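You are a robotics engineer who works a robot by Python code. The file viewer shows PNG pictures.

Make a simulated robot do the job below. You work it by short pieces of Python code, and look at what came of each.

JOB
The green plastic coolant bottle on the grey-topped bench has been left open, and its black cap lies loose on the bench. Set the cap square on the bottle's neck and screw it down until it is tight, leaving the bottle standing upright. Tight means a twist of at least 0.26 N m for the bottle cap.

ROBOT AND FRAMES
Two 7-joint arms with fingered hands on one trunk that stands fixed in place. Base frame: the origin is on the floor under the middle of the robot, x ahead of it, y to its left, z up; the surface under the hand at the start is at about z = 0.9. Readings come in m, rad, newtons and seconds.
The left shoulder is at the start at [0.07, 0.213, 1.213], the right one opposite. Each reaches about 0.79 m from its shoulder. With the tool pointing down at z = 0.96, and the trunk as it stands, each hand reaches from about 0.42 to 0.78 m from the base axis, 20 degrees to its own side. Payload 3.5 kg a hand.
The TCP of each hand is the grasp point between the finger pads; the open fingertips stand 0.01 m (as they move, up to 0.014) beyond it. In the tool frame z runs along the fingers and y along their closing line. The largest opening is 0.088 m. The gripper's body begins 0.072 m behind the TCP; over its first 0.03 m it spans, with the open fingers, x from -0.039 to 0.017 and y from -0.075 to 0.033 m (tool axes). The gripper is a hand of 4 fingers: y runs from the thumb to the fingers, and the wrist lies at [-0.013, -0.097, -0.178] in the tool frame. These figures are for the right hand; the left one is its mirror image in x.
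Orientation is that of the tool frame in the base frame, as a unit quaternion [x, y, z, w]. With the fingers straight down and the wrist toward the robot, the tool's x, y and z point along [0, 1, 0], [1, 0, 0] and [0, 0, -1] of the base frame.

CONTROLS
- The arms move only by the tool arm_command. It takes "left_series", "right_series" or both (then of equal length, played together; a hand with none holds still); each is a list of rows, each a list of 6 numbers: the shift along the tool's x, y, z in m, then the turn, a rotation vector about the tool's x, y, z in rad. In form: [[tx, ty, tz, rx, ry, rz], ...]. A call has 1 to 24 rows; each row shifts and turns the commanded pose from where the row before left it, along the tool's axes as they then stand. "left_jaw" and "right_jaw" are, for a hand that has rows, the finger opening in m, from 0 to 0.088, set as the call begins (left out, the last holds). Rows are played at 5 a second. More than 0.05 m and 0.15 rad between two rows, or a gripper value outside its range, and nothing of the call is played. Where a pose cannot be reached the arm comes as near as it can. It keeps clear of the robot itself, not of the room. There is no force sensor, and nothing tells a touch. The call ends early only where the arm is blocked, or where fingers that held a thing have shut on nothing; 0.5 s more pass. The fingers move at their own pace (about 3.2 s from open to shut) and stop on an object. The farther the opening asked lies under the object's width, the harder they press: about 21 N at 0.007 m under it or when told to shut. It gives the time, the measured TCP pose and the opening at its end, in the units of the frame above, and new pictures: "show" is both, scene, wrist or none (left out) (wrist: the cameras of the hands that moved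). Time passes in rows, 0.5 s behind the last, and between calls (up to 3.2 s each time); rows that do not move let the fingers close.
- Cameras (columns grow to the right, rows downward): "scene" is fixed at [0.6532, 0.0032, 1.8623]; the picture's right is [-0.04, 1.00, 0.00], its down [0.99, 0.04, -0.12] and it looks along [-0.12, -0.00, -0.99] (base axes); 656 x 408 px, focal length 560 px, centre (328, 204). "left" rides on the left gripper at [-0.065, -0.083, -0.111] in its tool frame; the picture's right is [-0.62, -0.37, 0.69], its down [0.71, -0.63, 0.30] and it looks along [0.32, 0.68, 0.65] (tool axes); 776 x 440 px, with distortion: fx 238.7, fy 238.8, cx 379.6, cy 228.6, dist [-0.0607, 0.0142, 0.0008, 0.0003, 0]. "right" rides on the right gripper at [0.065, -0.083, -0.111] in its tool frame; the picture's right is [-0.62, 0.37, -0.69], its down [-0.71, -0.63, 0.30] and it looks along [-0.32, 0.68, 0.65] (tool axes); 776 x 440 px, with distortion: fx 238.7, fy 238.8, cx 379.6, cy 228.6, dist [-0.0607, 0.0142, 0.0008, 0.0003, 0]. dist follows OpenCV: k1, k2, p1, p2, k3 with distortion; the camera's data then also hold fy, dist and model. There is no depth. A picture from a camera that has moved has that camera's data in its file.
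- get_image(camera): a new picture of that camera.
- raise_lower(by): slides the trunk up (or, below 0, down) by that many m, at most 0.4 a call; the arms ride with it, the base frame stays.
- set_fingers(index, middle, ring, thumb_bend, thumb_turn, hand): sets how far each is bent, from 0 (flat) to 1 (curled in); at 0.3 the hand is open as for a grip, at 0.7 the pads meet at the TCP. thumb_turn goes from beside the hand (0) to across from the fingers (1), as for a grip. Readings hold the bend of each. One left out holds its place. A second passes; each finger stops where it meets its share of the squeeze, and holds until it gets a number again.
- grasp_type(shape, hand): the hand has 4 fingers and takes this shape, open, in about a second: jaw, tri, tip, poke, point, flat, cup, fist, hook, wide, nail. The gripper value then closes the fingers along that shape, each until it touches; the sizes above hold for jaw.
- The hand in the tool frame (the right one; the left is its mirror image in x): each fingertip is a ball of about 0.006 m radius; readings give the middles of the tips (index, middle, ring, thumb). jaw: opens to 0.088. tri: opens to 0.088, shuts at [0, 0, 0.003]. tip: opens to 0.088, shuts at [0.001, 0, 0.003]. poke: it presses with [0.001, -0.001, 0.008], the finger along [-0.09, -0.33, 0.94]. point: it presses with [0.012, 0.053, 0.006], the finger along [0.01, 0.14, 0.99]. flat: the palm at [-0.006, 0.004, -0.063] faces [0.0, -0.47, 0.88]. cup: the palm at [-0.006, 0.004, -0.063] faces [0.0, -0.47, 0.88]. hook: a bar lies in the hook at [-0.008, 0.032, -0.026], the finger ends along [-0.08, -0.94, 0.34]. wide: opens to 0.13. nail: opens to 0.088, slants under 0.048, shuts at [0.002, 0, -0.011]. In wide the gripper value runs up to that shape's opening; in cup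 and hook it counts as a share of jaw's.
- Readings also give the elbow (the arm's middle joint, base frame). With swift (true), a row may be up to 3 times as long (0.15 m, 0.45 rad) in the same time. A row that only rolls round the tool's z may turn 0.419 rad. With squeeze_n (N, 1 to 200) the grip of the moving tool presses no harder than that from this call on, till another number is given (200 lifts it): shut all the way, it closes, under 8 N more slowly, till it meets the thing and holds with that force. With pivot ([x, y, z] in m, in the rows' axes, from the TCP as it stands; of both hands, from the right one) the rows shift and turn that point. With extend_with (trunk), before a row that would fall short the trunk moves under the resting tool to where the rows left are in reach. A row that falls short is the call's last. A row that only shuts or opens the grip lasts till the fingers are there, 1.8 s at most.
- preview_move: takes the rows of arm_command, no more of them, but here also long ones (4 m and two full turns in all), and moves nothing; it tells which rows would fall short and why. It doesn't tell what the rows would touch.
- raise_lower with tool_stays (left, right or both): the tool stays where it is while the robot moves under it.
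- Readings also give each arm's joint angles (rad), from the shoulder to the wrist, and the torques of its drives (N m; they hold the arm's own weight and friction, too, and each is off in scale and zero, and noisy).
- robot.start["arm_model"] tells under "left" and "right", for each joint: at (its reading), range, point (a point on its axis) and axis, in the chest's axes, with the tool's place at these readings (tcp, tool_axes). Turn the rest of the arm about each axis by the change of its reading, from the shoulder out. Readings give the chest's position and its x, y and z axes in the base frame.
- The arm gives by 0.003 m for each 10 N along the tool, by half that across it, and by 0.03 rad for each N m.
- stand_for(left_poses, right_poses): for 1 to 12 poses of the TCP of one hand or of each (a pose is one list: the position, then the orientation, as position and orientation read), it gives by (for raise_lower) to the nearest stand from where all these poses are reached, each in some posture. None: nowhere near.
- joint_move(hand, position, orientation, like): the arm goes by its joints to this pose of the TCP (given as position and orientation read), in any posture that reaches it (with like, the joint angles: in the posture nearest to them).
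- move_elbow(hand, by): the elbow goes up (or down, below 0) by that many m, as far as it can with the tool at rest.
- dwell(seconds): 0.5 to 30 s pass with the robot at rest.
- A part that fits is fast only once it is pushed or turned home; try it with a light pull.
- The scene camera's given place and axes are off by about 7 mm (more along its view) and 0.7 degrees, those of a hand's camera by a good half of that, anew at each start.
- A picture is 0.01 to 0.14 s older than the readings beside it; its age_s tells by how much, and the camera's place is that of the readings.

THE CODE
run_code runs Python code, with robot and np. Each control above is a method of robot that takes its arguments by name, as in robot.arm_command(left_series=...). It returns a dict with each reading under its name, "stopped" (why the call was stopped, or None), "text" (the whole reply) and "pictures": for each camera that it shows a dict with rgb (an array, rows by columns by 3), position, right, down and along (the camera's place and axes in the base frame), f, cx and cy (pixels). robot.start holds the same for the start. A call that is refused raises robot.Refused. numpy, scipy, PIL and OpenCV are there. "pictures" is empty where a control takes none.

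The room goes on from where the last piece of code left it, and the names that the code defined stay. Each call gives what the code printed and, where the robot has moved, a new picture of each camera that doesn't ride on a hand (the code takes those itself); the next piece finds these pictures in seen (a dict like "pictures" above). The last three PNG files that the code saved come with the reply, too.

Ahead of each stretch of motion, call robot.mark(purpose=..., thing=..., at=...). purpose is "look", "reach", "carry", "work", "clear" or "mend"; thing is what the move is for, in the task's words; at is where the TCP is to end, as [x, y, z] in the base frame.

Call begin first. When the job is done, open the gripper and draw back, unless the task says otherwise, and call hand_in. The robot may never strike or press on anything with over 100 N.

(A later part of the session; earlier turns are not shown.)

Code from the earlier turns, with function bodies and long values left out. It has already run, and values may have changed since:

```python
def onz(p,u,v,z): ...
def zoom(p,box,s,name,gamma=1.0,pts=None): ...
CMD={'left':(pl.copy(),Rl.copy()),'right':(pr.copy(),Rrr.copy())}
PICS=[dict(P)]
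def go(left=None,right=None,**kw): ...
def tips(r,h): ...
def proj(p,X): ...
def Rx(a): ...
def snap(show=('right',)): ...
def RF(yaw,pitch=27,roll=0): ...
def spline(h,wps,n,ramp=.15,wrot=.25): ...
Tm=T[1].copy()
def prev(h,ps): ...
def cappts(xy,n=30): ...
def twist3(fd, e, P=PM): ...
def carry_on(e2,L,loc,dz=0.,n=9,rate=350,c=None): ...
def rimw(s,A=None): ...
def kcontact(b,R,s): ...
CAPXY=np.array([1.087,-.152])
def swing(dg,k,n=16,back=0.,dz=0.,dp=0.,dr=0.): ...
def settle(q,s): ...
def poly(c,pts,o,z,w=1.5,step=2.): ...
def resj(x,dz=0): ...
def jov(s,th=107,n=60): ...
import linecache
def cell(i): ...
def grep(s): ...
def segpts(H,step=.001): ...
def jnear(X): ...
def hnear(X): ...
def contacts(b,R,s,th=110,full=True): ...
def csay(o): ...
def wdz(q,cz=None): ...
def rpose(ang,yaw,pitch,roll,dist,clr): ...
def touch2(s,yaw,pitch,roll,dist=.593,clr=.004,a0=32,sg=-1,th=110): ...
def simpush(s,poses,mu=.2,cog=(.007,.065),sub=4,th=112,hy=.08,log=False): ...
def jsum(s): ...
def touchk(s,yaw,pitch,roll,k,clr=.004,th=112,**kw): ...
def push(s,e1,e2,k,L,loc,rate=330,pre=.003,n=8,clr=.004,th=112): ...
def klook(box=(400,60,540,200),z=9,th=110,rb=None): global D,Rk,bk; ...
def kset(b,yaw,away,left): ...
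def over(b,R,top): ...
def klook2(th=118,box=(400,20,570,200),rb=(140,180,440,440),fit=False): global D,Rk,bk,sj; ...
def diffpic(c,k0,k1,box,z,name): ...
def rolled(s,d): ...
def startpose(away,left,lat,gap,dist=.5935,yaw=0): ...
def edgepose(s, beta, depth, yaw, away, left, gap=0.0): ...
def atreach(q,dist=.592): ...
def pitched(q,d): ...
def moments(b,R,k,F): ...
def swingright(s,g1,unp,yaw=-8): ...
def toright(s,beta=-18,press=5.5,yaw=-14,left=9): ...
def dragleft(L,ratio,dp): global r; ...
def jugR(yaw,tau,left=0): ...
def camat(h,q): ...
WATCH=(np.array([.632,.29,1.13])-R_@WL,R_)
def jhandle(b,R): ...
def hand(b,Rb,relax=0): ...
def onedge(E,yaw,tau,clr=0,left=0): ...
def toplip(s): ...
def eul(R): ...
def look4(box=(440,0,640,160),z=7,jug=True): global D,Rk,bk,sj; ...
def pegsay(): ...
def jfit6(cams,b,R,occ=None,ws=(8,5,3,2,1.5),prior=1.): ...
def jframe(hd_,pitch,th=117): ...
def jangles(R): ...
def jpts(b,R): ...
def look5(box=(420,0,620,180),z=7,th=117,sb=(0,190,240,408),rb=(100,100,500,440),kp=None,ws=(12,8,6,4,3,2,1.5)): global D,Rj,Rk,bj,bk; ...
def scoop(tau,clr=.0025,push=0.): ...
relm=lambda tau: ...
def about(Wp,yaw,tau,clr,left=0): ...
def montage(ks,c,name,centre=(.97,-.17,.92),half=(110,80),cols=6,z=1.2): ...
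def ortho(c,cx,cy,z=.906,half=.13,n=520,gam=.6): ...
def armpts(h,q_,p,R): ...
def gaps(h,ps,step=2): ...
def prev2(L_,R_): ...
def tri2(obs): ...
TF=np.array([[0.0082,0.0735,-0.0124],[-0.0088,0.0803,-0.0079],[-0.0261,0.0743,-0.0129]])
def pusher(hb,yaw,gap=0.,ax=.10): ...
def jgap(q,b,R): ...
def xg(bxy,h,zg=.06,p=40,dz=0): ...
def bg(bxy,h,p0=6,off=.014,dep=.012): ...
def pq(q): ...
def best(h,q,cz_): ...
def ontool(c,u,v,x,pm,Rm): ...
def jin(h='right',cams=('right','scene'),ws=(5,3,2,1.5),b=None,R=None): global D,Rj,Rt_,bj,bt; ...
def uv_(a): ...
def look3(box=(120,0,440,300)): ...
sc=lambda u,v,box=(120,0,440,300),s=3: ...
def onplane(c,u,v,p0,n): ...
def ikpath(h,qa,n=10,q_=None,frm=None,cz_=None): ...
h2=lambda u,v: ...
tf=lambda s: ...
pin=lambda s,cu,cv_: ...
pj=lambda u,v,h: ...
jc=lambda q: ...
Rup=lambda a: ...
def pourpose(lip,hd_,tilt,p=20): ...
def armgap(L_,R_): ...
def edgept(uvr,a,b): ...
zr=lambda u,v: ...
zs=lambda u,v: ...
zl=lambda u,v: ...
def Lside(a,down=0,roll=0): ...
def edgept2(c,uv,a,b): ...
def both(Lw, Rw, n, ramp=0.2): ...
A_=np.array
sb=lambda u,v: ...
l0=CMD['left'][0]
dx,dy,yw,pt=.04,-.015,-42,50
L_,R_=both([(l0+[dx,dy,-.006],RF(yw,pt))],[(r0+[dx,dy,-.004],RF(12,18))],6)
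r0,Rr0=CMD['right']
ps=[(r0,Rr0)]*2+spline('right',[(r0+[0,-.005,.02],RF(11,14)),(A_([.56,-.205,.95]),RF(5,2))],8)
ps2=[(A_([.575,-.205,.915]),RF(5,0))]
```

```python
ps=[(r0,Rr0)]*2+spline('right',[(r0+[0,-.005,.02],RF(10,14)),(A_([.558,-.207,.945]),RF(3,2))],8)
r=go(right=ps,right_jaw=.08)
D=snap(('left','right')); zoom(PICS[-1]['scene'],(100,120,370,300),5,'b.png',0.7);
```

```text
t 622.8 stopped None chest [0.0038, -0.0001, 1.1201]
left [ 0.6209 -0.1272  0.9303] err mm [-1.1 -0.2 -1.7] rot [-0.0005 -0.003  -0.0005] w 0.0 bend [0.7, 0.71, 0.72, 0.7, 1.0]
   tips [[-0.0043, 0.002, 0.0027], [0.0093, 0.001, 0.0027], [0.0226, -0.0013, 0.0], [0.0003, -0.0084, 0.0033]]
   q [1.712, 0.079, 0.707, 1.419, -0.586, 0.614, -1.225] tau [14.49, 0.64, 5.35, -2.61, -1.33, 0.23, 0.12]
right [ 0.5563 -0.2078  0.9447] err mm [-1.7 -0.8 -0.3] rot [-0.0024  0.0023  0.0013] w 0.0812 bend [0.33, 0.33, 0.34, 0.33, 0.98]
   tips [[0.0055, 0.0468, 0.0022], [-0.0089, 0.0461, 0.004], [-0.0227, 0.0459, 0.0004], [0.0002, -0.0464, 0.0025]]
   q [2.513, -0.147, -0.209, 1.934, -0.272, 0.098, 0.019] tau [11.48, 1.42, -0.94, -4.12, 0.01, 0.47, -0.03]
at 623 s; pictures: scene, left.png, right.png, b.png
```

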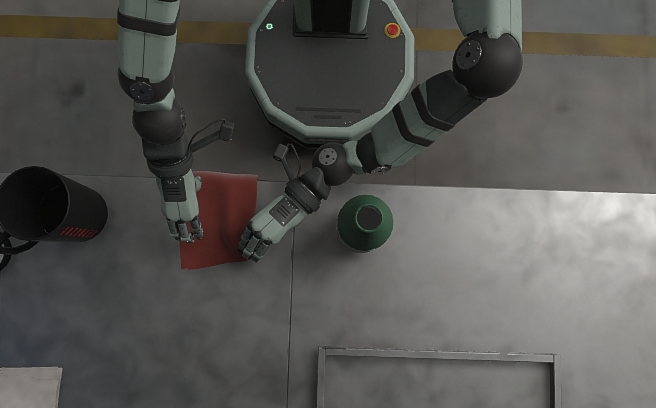

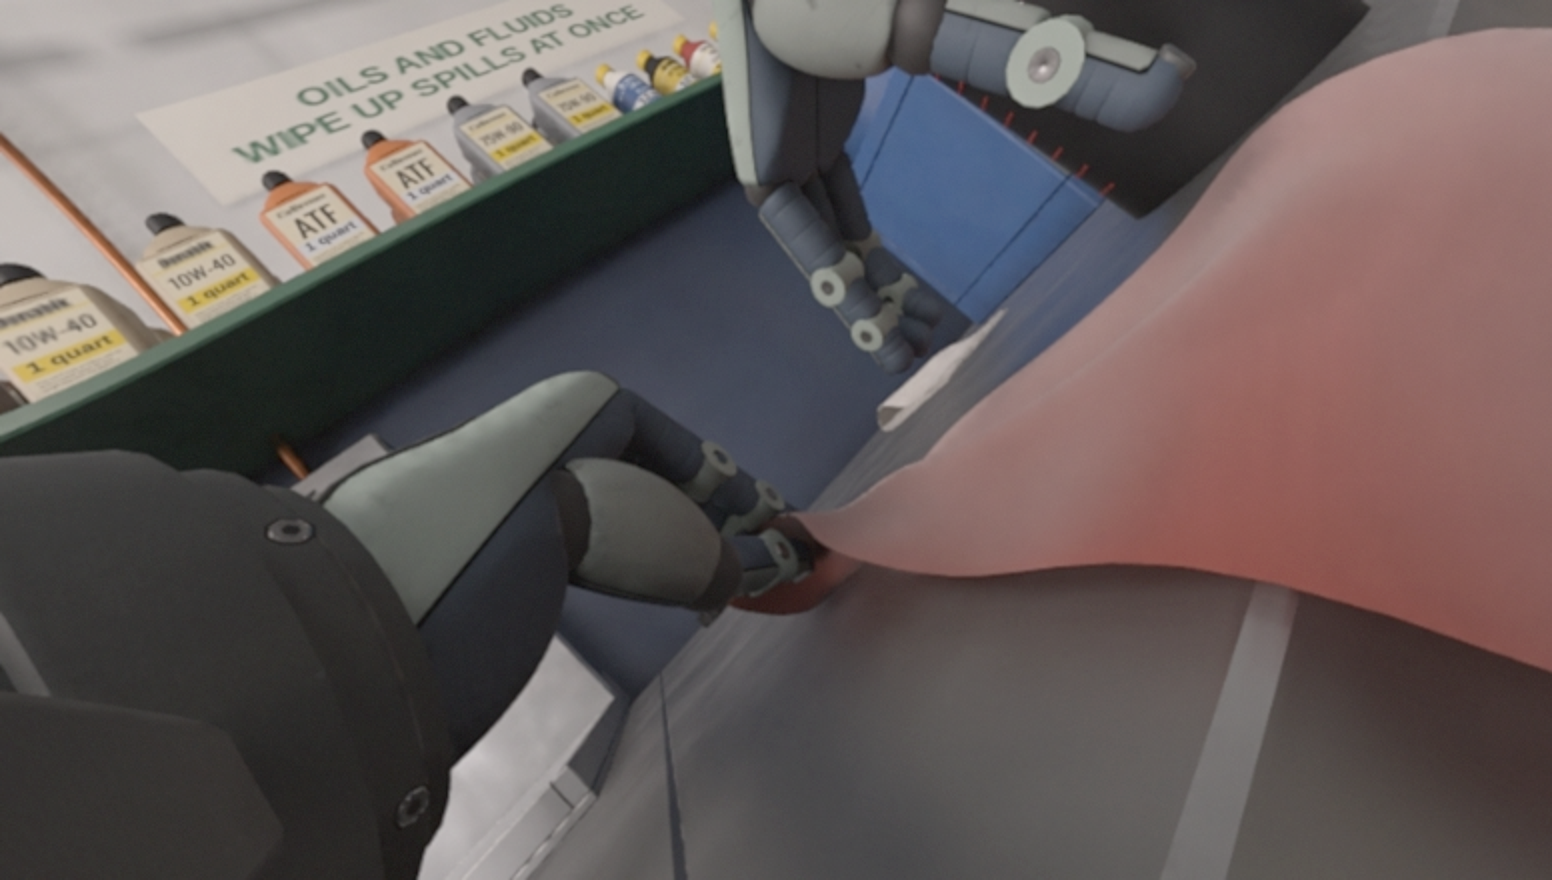

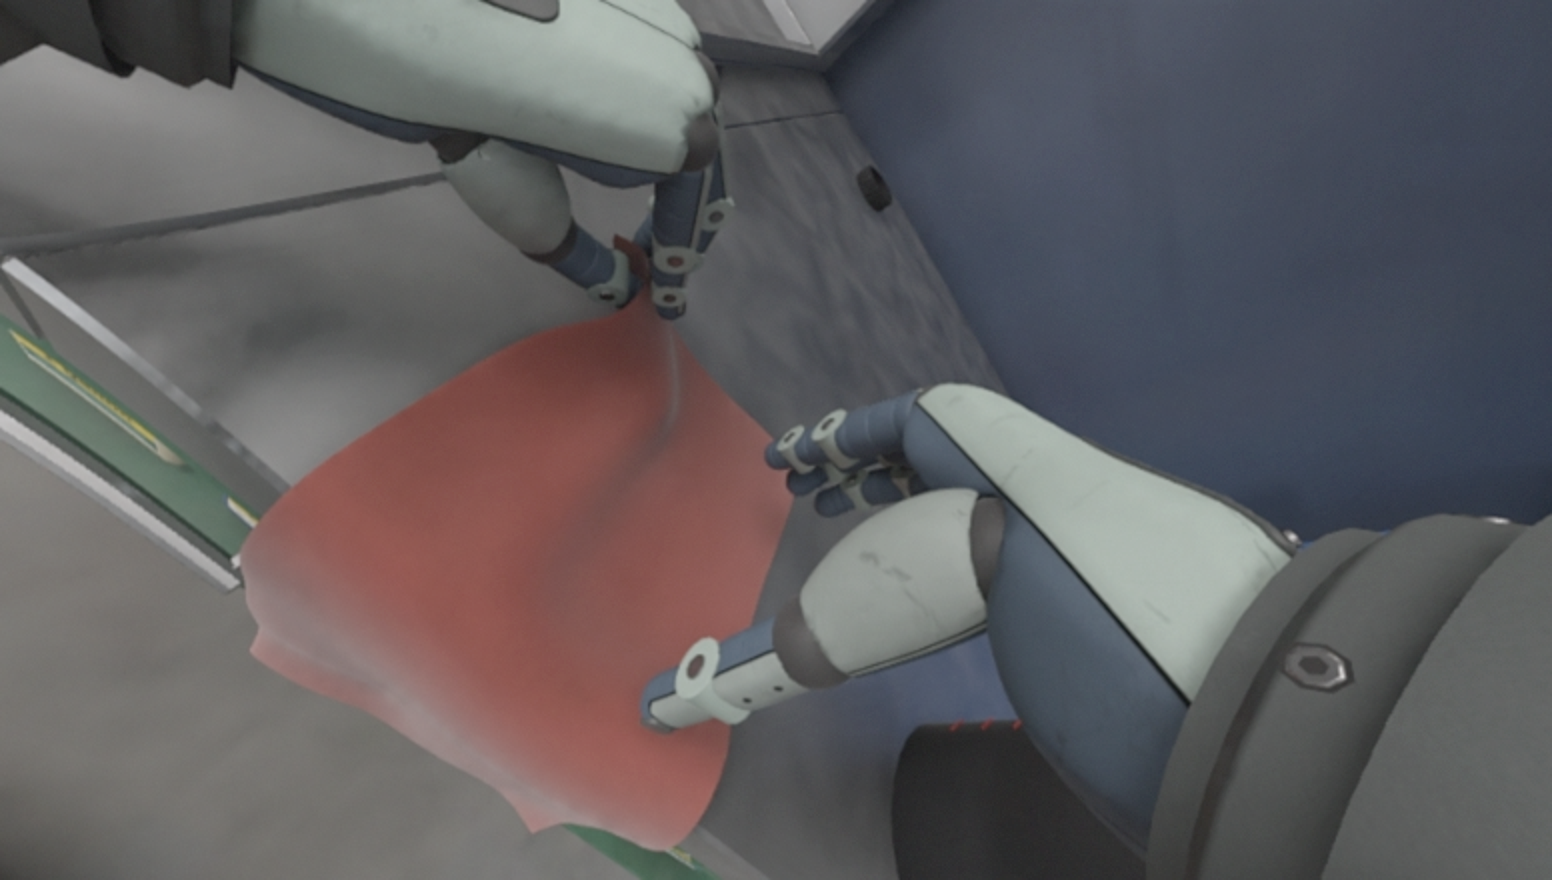

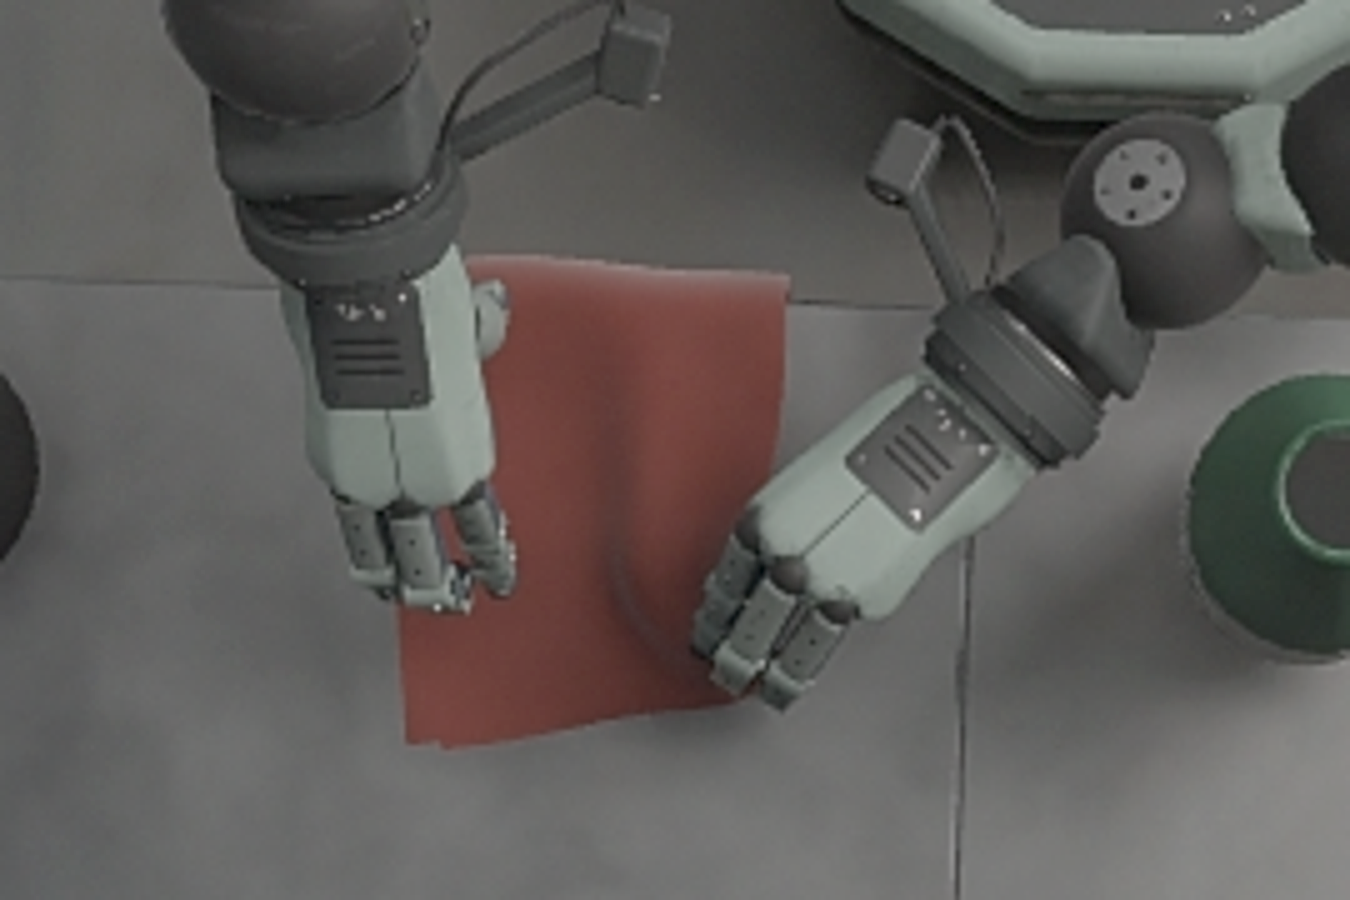

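```python
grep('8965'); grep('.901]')
ks=sorted(int(k[4:]) for k in linecache.cache if k.startswith('code')); print(ks[-1])
```

```text
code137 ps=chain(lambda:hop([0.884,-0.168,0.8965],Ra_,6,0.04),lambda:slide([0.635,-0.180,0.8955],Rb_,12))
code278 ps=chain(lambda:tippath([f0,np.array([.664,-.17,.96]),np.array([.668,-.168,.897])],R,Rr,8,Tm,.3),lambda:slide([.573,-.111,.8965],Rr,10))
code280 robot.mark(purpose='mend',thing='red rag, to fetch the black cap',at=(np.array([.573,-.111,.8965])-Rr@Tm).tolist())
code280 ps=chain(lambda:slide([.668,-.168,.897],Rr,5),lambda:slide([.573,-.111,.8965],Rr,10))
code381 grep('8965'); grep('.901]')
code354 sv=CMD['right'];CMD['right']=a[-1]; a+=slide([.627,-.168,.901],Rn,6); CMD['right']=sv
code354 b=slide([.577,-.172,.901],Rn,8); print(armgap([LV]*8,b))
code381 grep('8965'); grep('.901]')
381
at 623 s; pictures: none, as the robot has not moved
```

```python
Rp_=RF(0,0.6)
ps=spline('right',[(A_([.575,-.203,.925]),Rp_),(A_([.577,-.203,.9085]),Rp_)],6,.3)
r=go(right=ps); print(tips(r,'right'))
l0,Rl0=CMD['left']
L_=[(l0,Rl0)]+spline('left',[(l0+[-.02,.03,.012],RF(-44,50)),(A_([.53,-.04,.98]),RF(-50,47)),(A_([.44,.05,1.02]),RF(-50,40))],12)
print(gaps('left',L_),armgap(L_,[CMD['right']]*len(L_)))
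print(WATCH); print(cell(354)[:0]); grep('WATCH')
```

```text
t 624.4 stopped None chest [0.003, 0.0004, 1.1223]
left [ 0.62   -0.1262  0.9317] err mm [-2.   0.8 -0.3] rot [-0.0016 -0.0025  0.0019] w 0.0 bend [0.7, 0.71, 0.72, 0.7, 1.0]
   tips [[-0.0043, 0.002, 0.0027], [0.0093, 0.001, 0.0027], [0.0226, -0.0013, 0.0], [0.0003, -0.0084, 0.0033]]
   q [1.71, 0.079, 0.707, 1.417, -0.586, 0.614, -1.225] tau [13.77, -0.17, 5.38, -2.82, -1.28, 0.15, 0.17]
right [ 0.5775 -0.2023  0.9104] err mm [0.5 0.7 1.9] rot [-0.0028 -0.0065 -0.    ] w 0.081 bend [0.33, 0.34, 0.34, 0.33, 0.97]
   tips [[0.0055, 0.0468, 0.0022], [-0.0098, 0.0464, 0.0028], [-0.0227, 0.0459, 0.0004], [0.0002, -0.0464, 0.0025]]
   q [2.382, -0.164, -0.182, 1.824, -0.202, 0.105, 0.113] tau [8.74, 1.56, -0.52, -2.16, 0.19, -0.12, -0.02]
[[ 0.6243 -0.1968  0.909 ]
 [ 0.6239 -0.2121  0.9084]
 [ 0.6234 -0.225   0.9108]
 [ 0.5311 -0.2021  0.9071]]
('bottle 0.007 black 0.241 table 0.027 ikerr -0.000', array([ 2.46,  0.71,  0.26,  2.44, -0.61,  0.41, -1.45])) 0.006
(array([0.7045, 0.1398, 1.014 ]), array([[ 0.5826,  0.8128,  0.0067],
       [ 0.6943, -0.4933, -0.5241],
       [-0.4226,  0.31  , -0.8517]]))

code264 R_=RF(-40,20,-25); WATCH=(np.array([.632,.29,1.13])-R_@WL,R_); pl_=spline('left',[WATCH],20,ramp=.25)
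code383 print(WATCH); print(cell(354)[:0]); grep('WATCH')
at 625 s; pictures: scene
```

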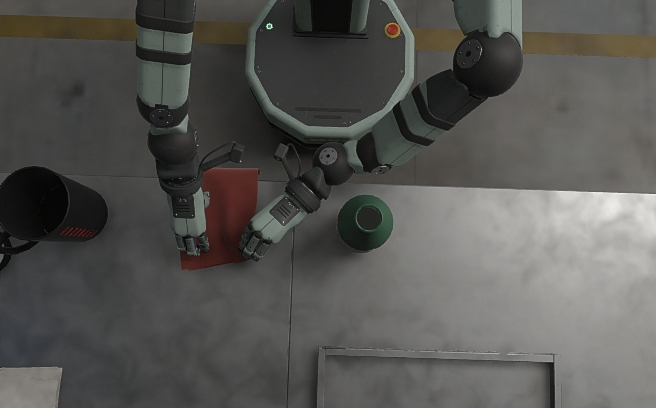

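```python
L_=[(l0,Rl0)]+spline('left',[(l0+[-.028,.02,.010],RF(-42,50)),(A_([.52,-.055,.965]),RF(-44,46)),(A_([.45,.03,1.01]),RF(-42,35))],12)
gl=gaps('left',L_,1); t=prev('left',L_); print(gl,armgap(L_[3:],[CMD['right']]*len(L_[3:])),t)
if t.startswith('every') and float(gl[0].split()[1])>.018:
    robot.mark(purpose='clear',thing='red rag',at=[.45,.03,1.01])
    r=go(left=L_,left_jaw=.025)
    D=snap(('left','right')); zoom(PICS[-1]['scene'],(100,120,370,300),5,'b.png',0.7);
```

```text
('bottle 0.024 black 0.241 table 0.027 ikerr -0.000', array([ 2.47,  0.53,  0.38,  2.44, -0.42,  0.66, -1.16])) 0.026 every row is in reach

t 632.7 stopped None chest [0.0025, 0.0009, 1.1211]
left [0.4499 0.0277 1.0101] err mm [-0.1 -2.3  0.1] rot [-0.0019 -0.0022  0.0004] w 0.0236 bend [0.59, 0.59, 0.59, 0.59, 1.0]
   tips [[-0.005, 0.0193, 0.0039], [0.01, 0.0179, 0.0029], [0.0225, 0.0192, 0.0019], [0.0003, -0.0195, 0.0025]]
   q [2.438, 0.562, 0.433, 2.433, -0.379, 0.668, -1.169] tau [8.19, -2.51, 4.53, -2.3, -1.16, 0.28, 0.14]
right [ 0.5794 -0.202   0.9104] err mm [2.4 1.  1.9] rot [-0.0042 -0.0079 -0.    ] w 0.0729 bend [0.37, 0.38, 0.42, 0.37, 0.99]
   tips [[0.0051, 0.0433, 0.0038], [-0.0087, 0.0411, 0.0028], [-0.0228, 0.0369, 0.0002], [-0.0011, -0.0427, 0.0034]]
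   q [2.381, -0.164, -0.183, 1.817, -0.201, 0.099, 0.113] tau [8.77, 1.27, 0.0, -1.72, -0.08, -0.31, -0.03]
at 633 s; pictures: scene, left.png, right.png, b.png
```

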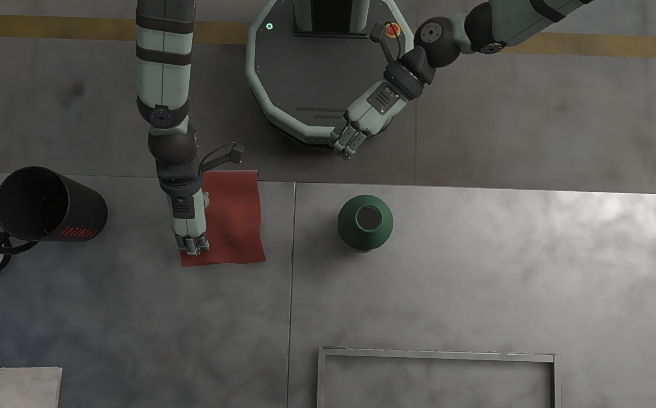

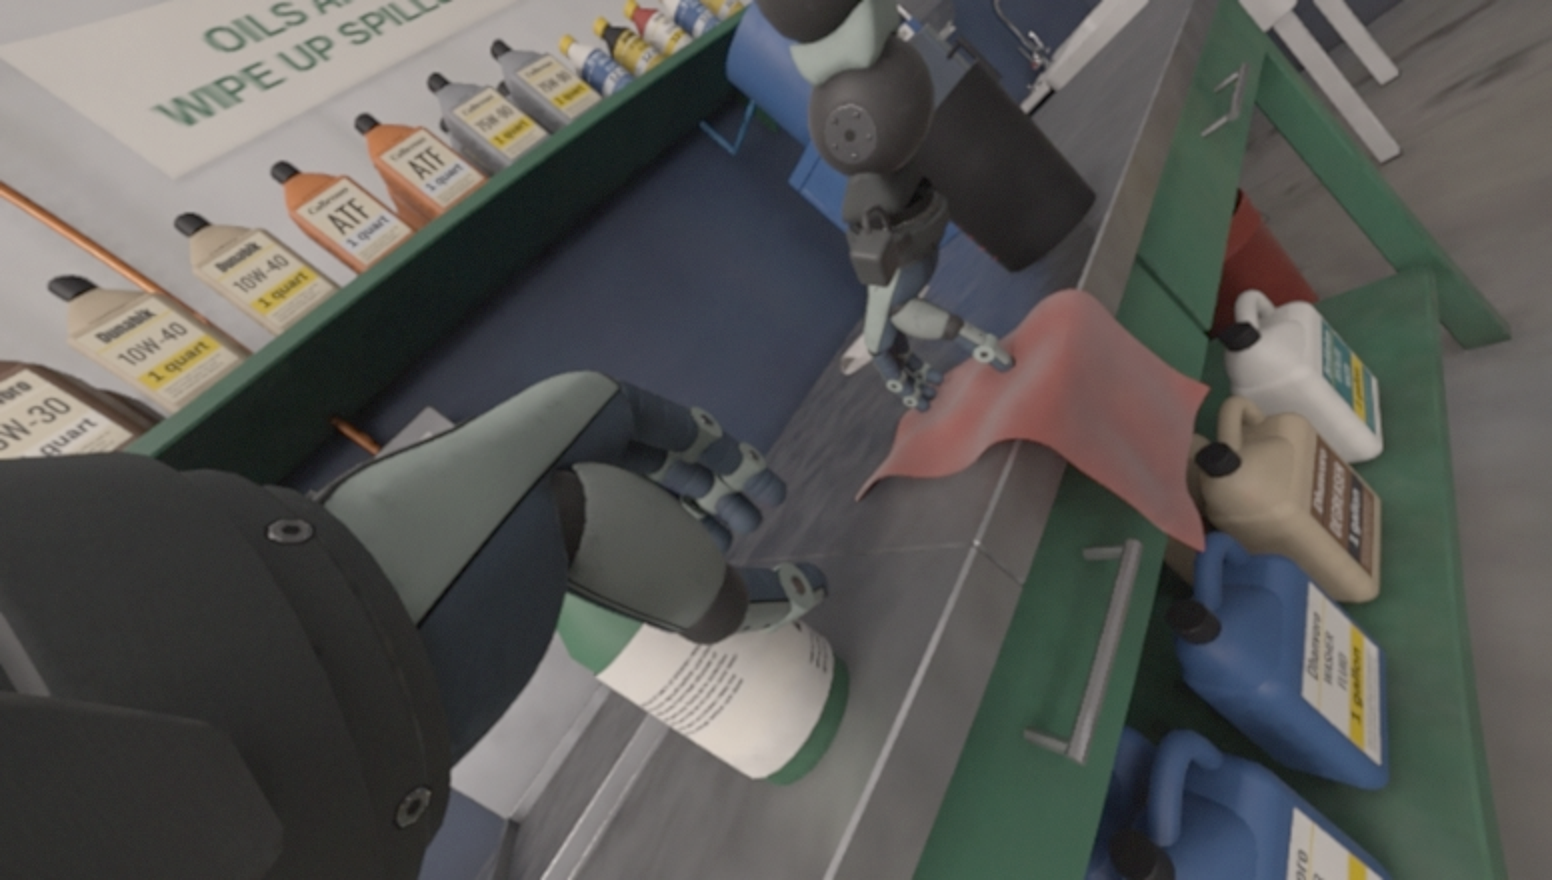

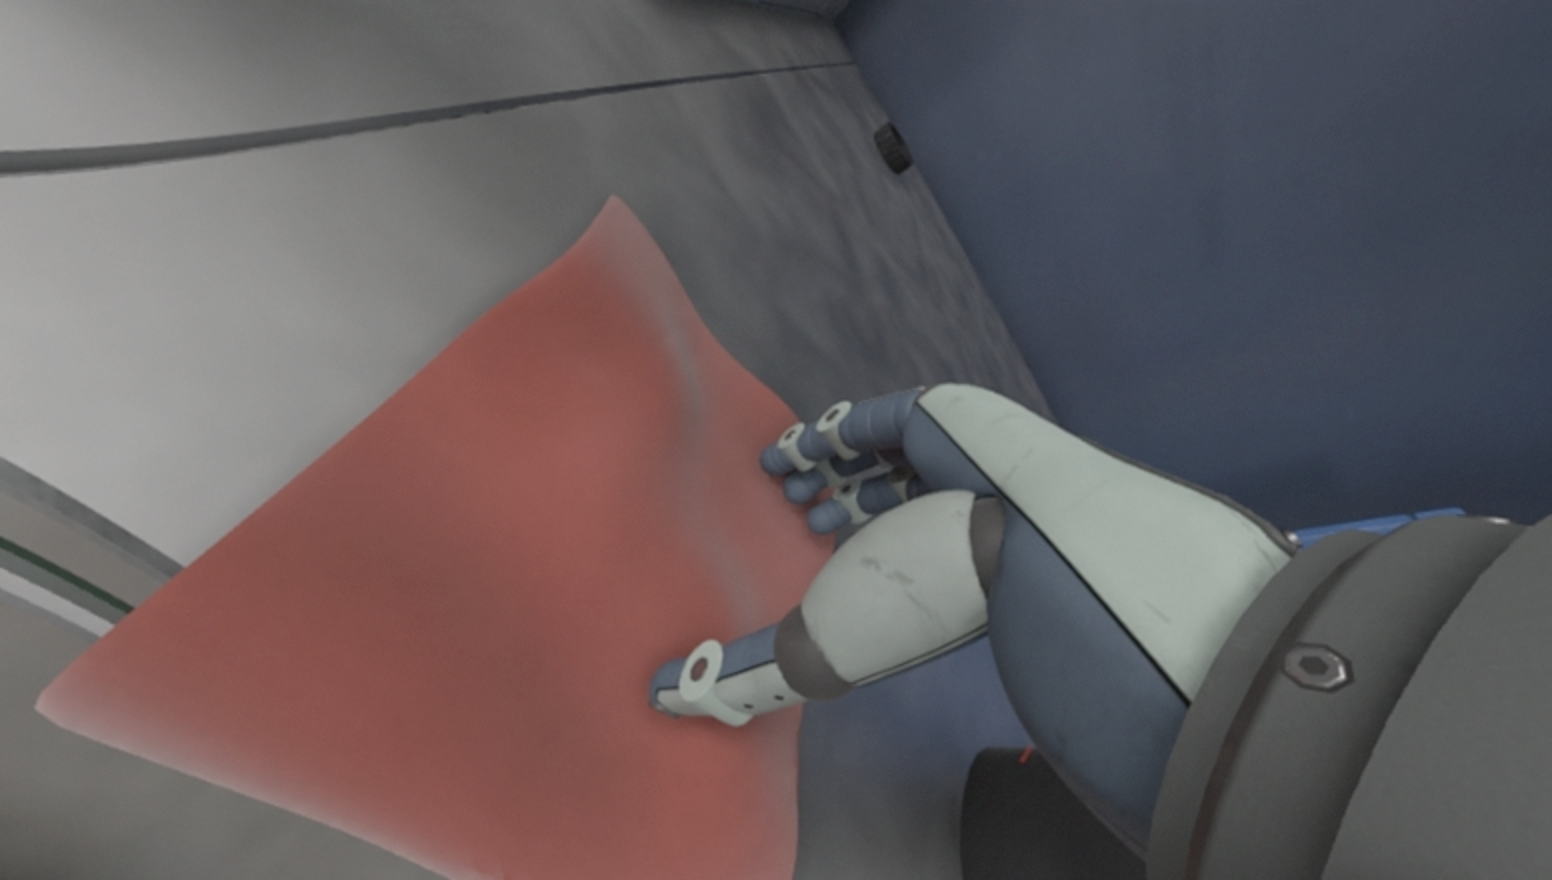

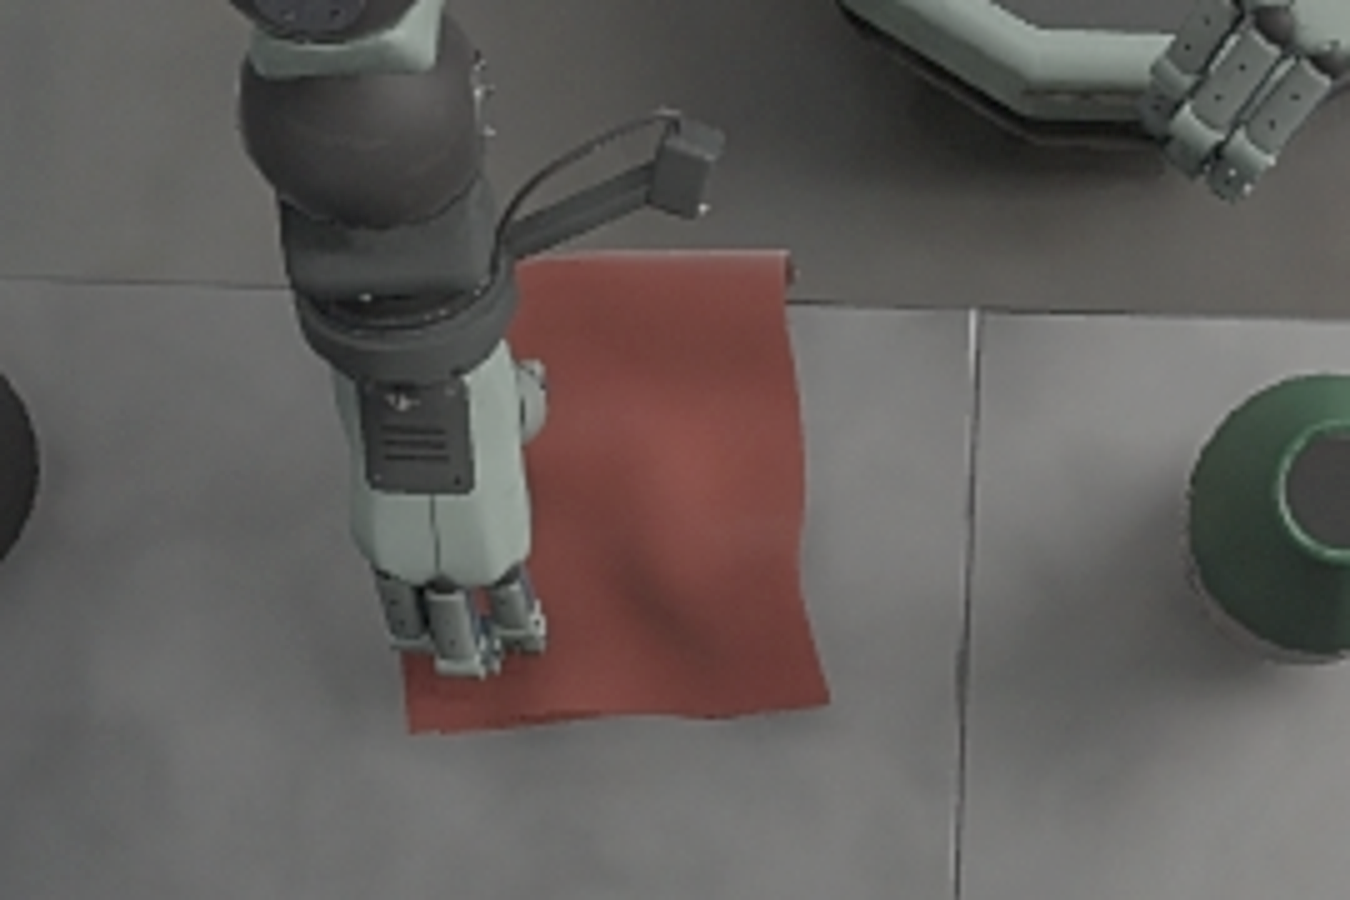

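```python
ps=spline('right',[(A_([.68,-.21,.9085]),Rp_),(A_([.745,-.23,.9085]),Rp_)],14,.2)
t=prev('right',ps); print(t,gaps('right',ps))
if t.startswith('every'):
    robot.mark(purpose='mend',thing='red rag (slide it toward the cap)',at=[.745,-.23,.9085])
    r=go(right=ps,right_jaw=.088); print(tips(r,'right'))
    D=snap(('left','right')); zoom(PICS[-1]['scene'],(60,150,370,380),4,'b.png',0.7);
```

```text
every row is in reach
 ('bottle 0.145 black 0.088 table 0.030 ikerr -0.000', array([ 1.83,  0.02, -0.17,  0.65, -0.19, -0.52,  0.14]))
t 636.0 stopped None chest [0.003, 0.0009, 1.1211]
left [0.4498 0.0277 1.01  ] err mm [-0.2 -2.3  0. ] rot [-0.0019 -0.0022  0.0004] w 0.0236 bend [0.59, 0.59, 0.59, 0.59, 1.0]
   tips [[-0.005, 0.0193, 0.0039], [0.01, 0.0179, 0.0029], [0.0225, 0.0192, 0.0019], [0.0003, -0.0195, 0.0025]]
   q [2.438, 0.562, 0.433, 2.435, -0.379, 0.67, -1.169] tau [8.91, -1.93, 4.19, -1.72, -1.25, 0.26, 0.11]
right [ 0.7467 -0.2292  0.9106] err mm [1.7 0.8 2.1] rot [-0.0014 -0.0107 -0.    ] w 0.0823 bend [0.31, 0.3, 0.3, 0.34, 0.97]
   tips [[0.0045, 0.0473, 0.0031], [-0.0093, 0.05, 0.0039], [-0.0224, 0.0499, -0.0004], [0.0009, -0.0494, 0.0017]]
   q [1.847, 0.017, -0.175, 0.672, -0.188, -0.49, 0.138] tau [13.57, 1.29, 0.29, -3.84, 0.19, -0.19, 0.03]
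[[ 0.7941 -0.2247  0.9085]
 [ 0.7968 -0.2385  0.9078]
 [ 0.7966 -0.2516  0.9121]
 [ 0.6973 -0.2283  0.9079]]
at 636 s; pictures: scene, left.png, right.png, b.png
```

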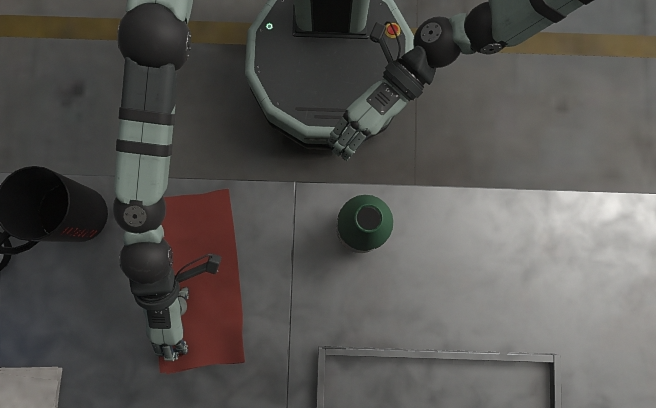

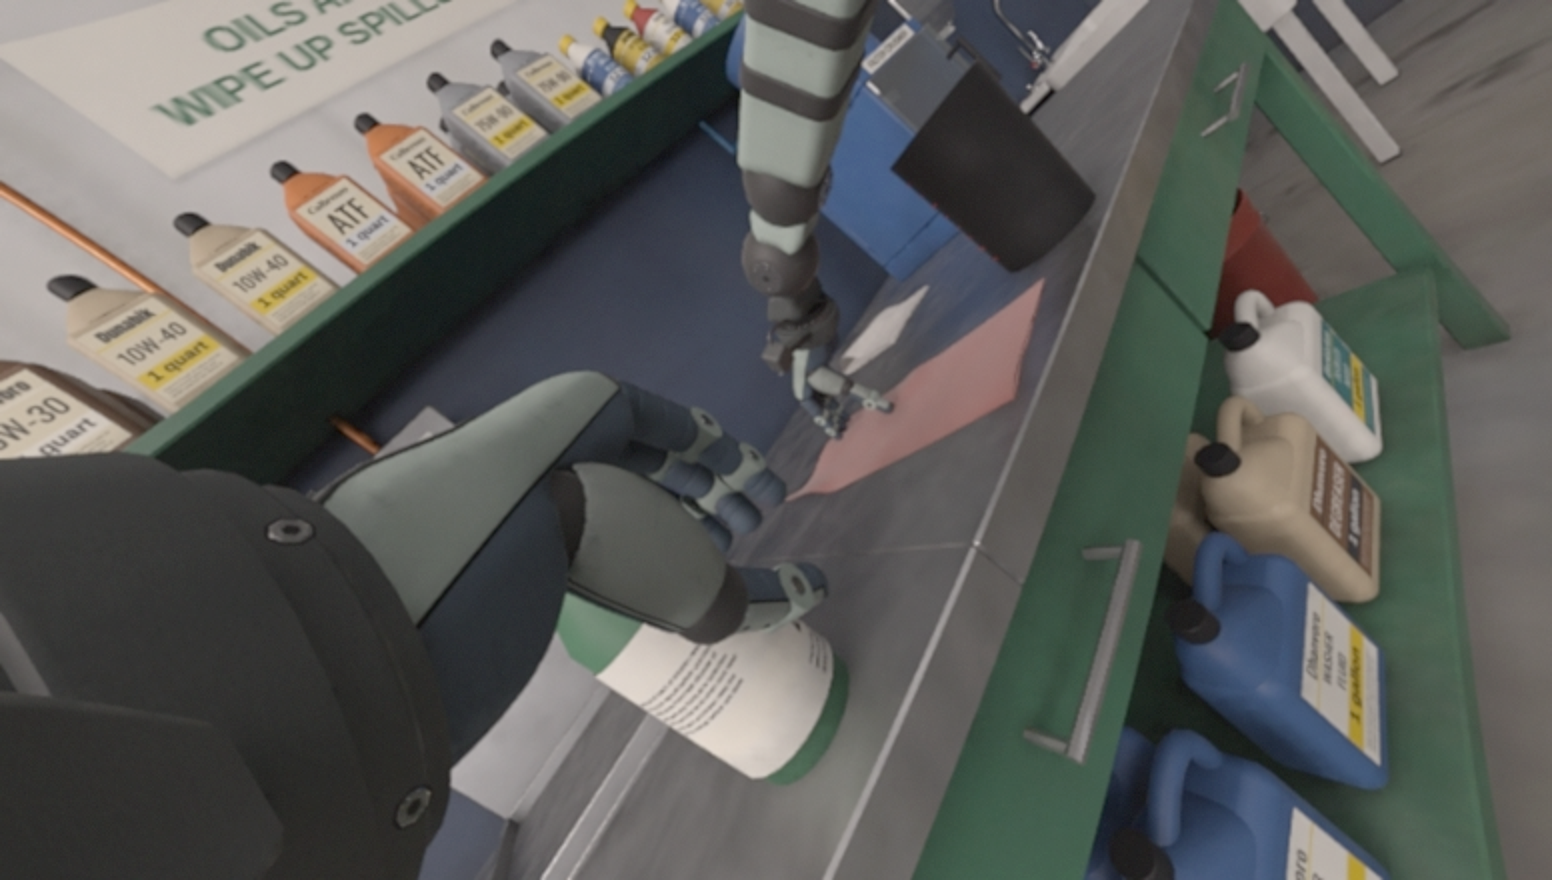

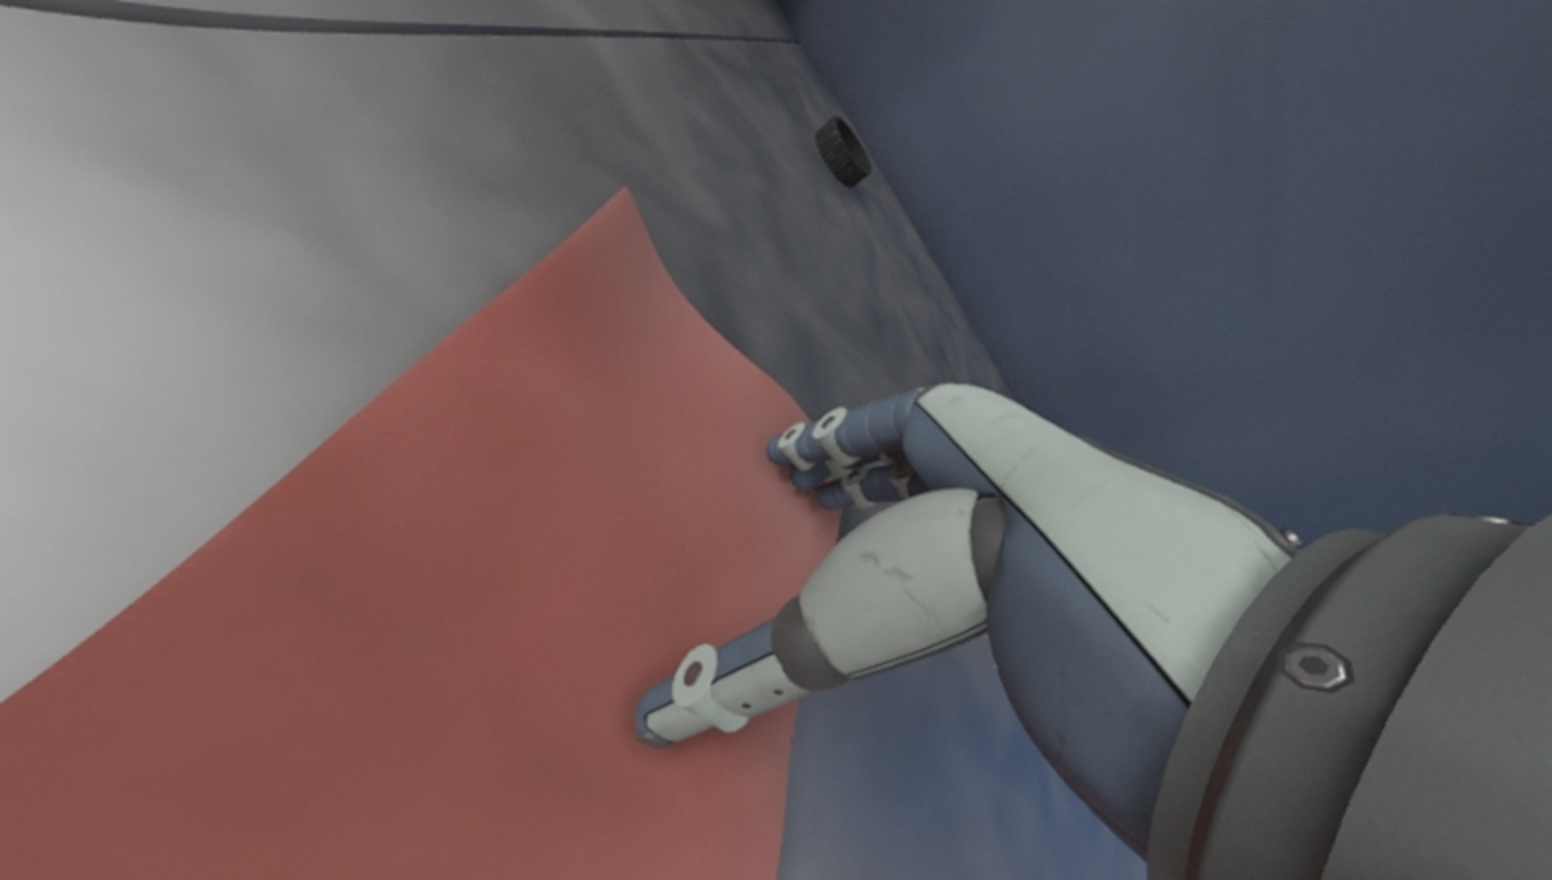

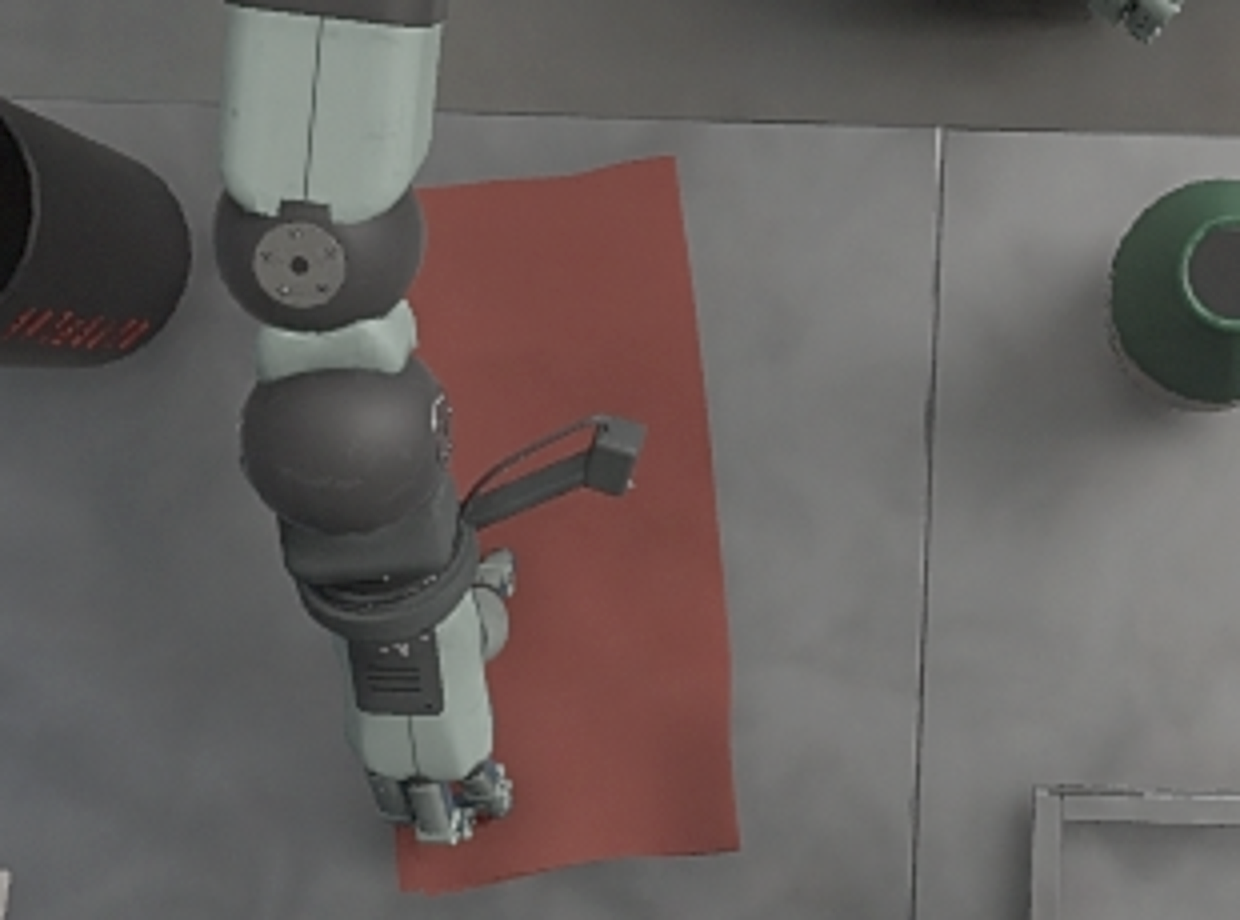

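```python
sb=lambda u,v:(60+u/4,150+v/4)
NL,FL,FR=[onz(D['scene'],*sb(*s_),.903) for s_ in [(674,156),(739,851),(400,890)]]
NR=onz(D['left'],*h2(1043,280),.903); print(NL,FL,FR,NR, onz(D['left'],*h2(1014,399),.903), onz(D['right'],*h2(626,186),.903))
print(np.degrees(np.arctan2(*(FL-NL)[1::-1])),np.linalg.norm(FL-NL))
zoom(PICS[-1]['right'],(390,45,450,105),14,'a.png',0.6,pts=proj(D['right'],cappts(CAPXY)));
```

```text
[ 0.5181 -0.1655  0.903 ] [ 0.811 -0.122  0.903] [ 0.8316 -0.2626  0.903 ] [ 0.5417 -0.3178  0.903 ] [ 0.5151 -0.1639  0.903 ] [ 0.8297 -0.1134  0.903 ]
8.445820437942936 0.2960659299043407
at 636 s; pictures: a.png
```

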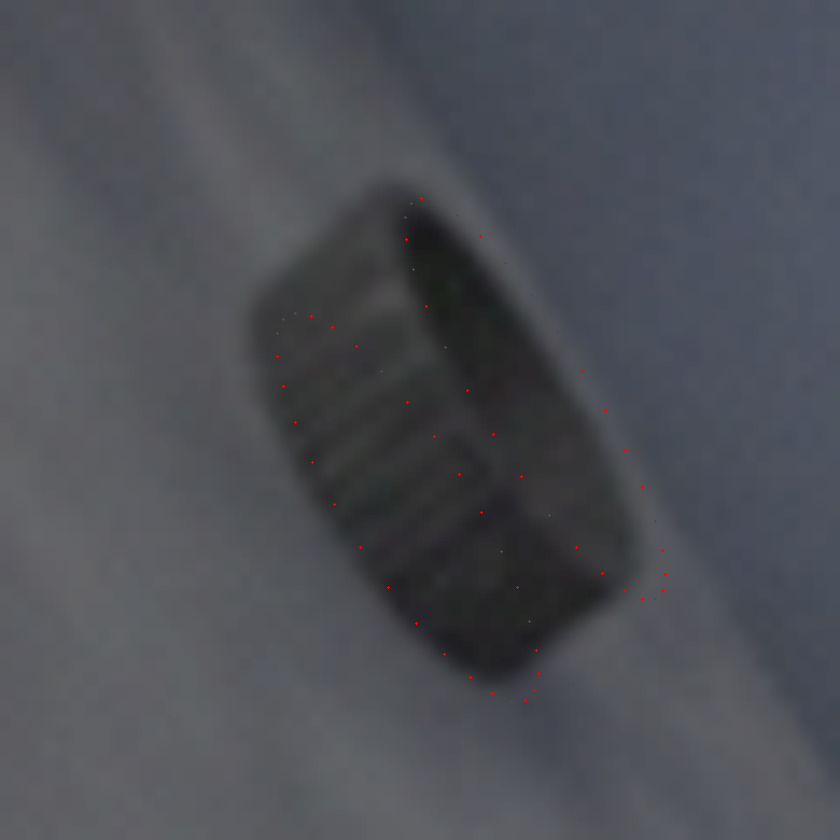

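```python
CAPXY=np.array([1.086,-.150])
Rp2=RF(-6,0.6); p0=CMD['right'][0]
a=spline('right',[(p0+[-.008,0,.018],Rp_),(A_([.68,-.222,.94]),RF(-3,.6)),(A_([.626,-.218,.928]),Rp2),(A_([.62,-.218,.909]),Rp2)],9,.25)
sv=CMD['right']; CMD['right']=a[-1]; b=spline('right',[(A_([.69,-.258,.909]),Rp2),(A_([.745,-.297,.909]),Rp2)],12,.2); CMD['right']=sv
t=prev('right',a+b); print(t,gaps('right',a+b))
if t.startswith('every'):
    r=go(right=a[:5],right_jaw=.088); D=snap(('left',)); zoom(PICS[-1]['scene'],(60,150,370,380),4,'b.png',0.7);
```

```text
every row is in reach
 ('bottle 0.149 black 0.042 table 0.031 ikerr -0.000', array([ 1.8 ,  0.13, -0.18,  0.58, -0.18, -0.55,  0.14]))
t 638.3 stopped None chest [0.0043, 0.0002, 1.1207]
left [0.4502 0.0274 1.0098] err mm [ 0.2 -2.6 -0.2] rot [-0.0019 -0.0022  0.0004] w 0.0236 bend [0.59, 0.59, 0.59, 0.59, 1.0]
   tips [[-0.005, 0.0193, 0.0039], [0.01, 0.0179, 0.0029], [0.0225, 0.0192, 0.0019], [0.0003, -0.0195, 0.0025]]
   q [2.44, 0.564, 0.433, 2.436, -0.379, 0.67, -1.171] tau [8.52, -1.73, 4.43, -1.98, -1.23, 0.21, 0.12]
right [ 0.6674 -0.221   0.9373] err mm [-2.5  0.1 -2.3] rot [-0.0038  0.0035 -0.0025] w 0.082 bend [0.31, 0.3, 0.3, 0.34, 0.97]
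   tips [[0.0045, 0.0473, 0.0031], [-0.0093, 0.05, 0.0039], [-0.0224, 0.0499, -0.0004], [-0.0001, -0.0516, 0.0013]]
   q [2.222, -0.087, -0.195, 1.347, -0.157, -0.22, 0.171] tau [15.52, 1.13, -0.71, -5.03, 0.14, 0.5, -0.02]
at 639 s; pictures: scene, left.png, b.png
```

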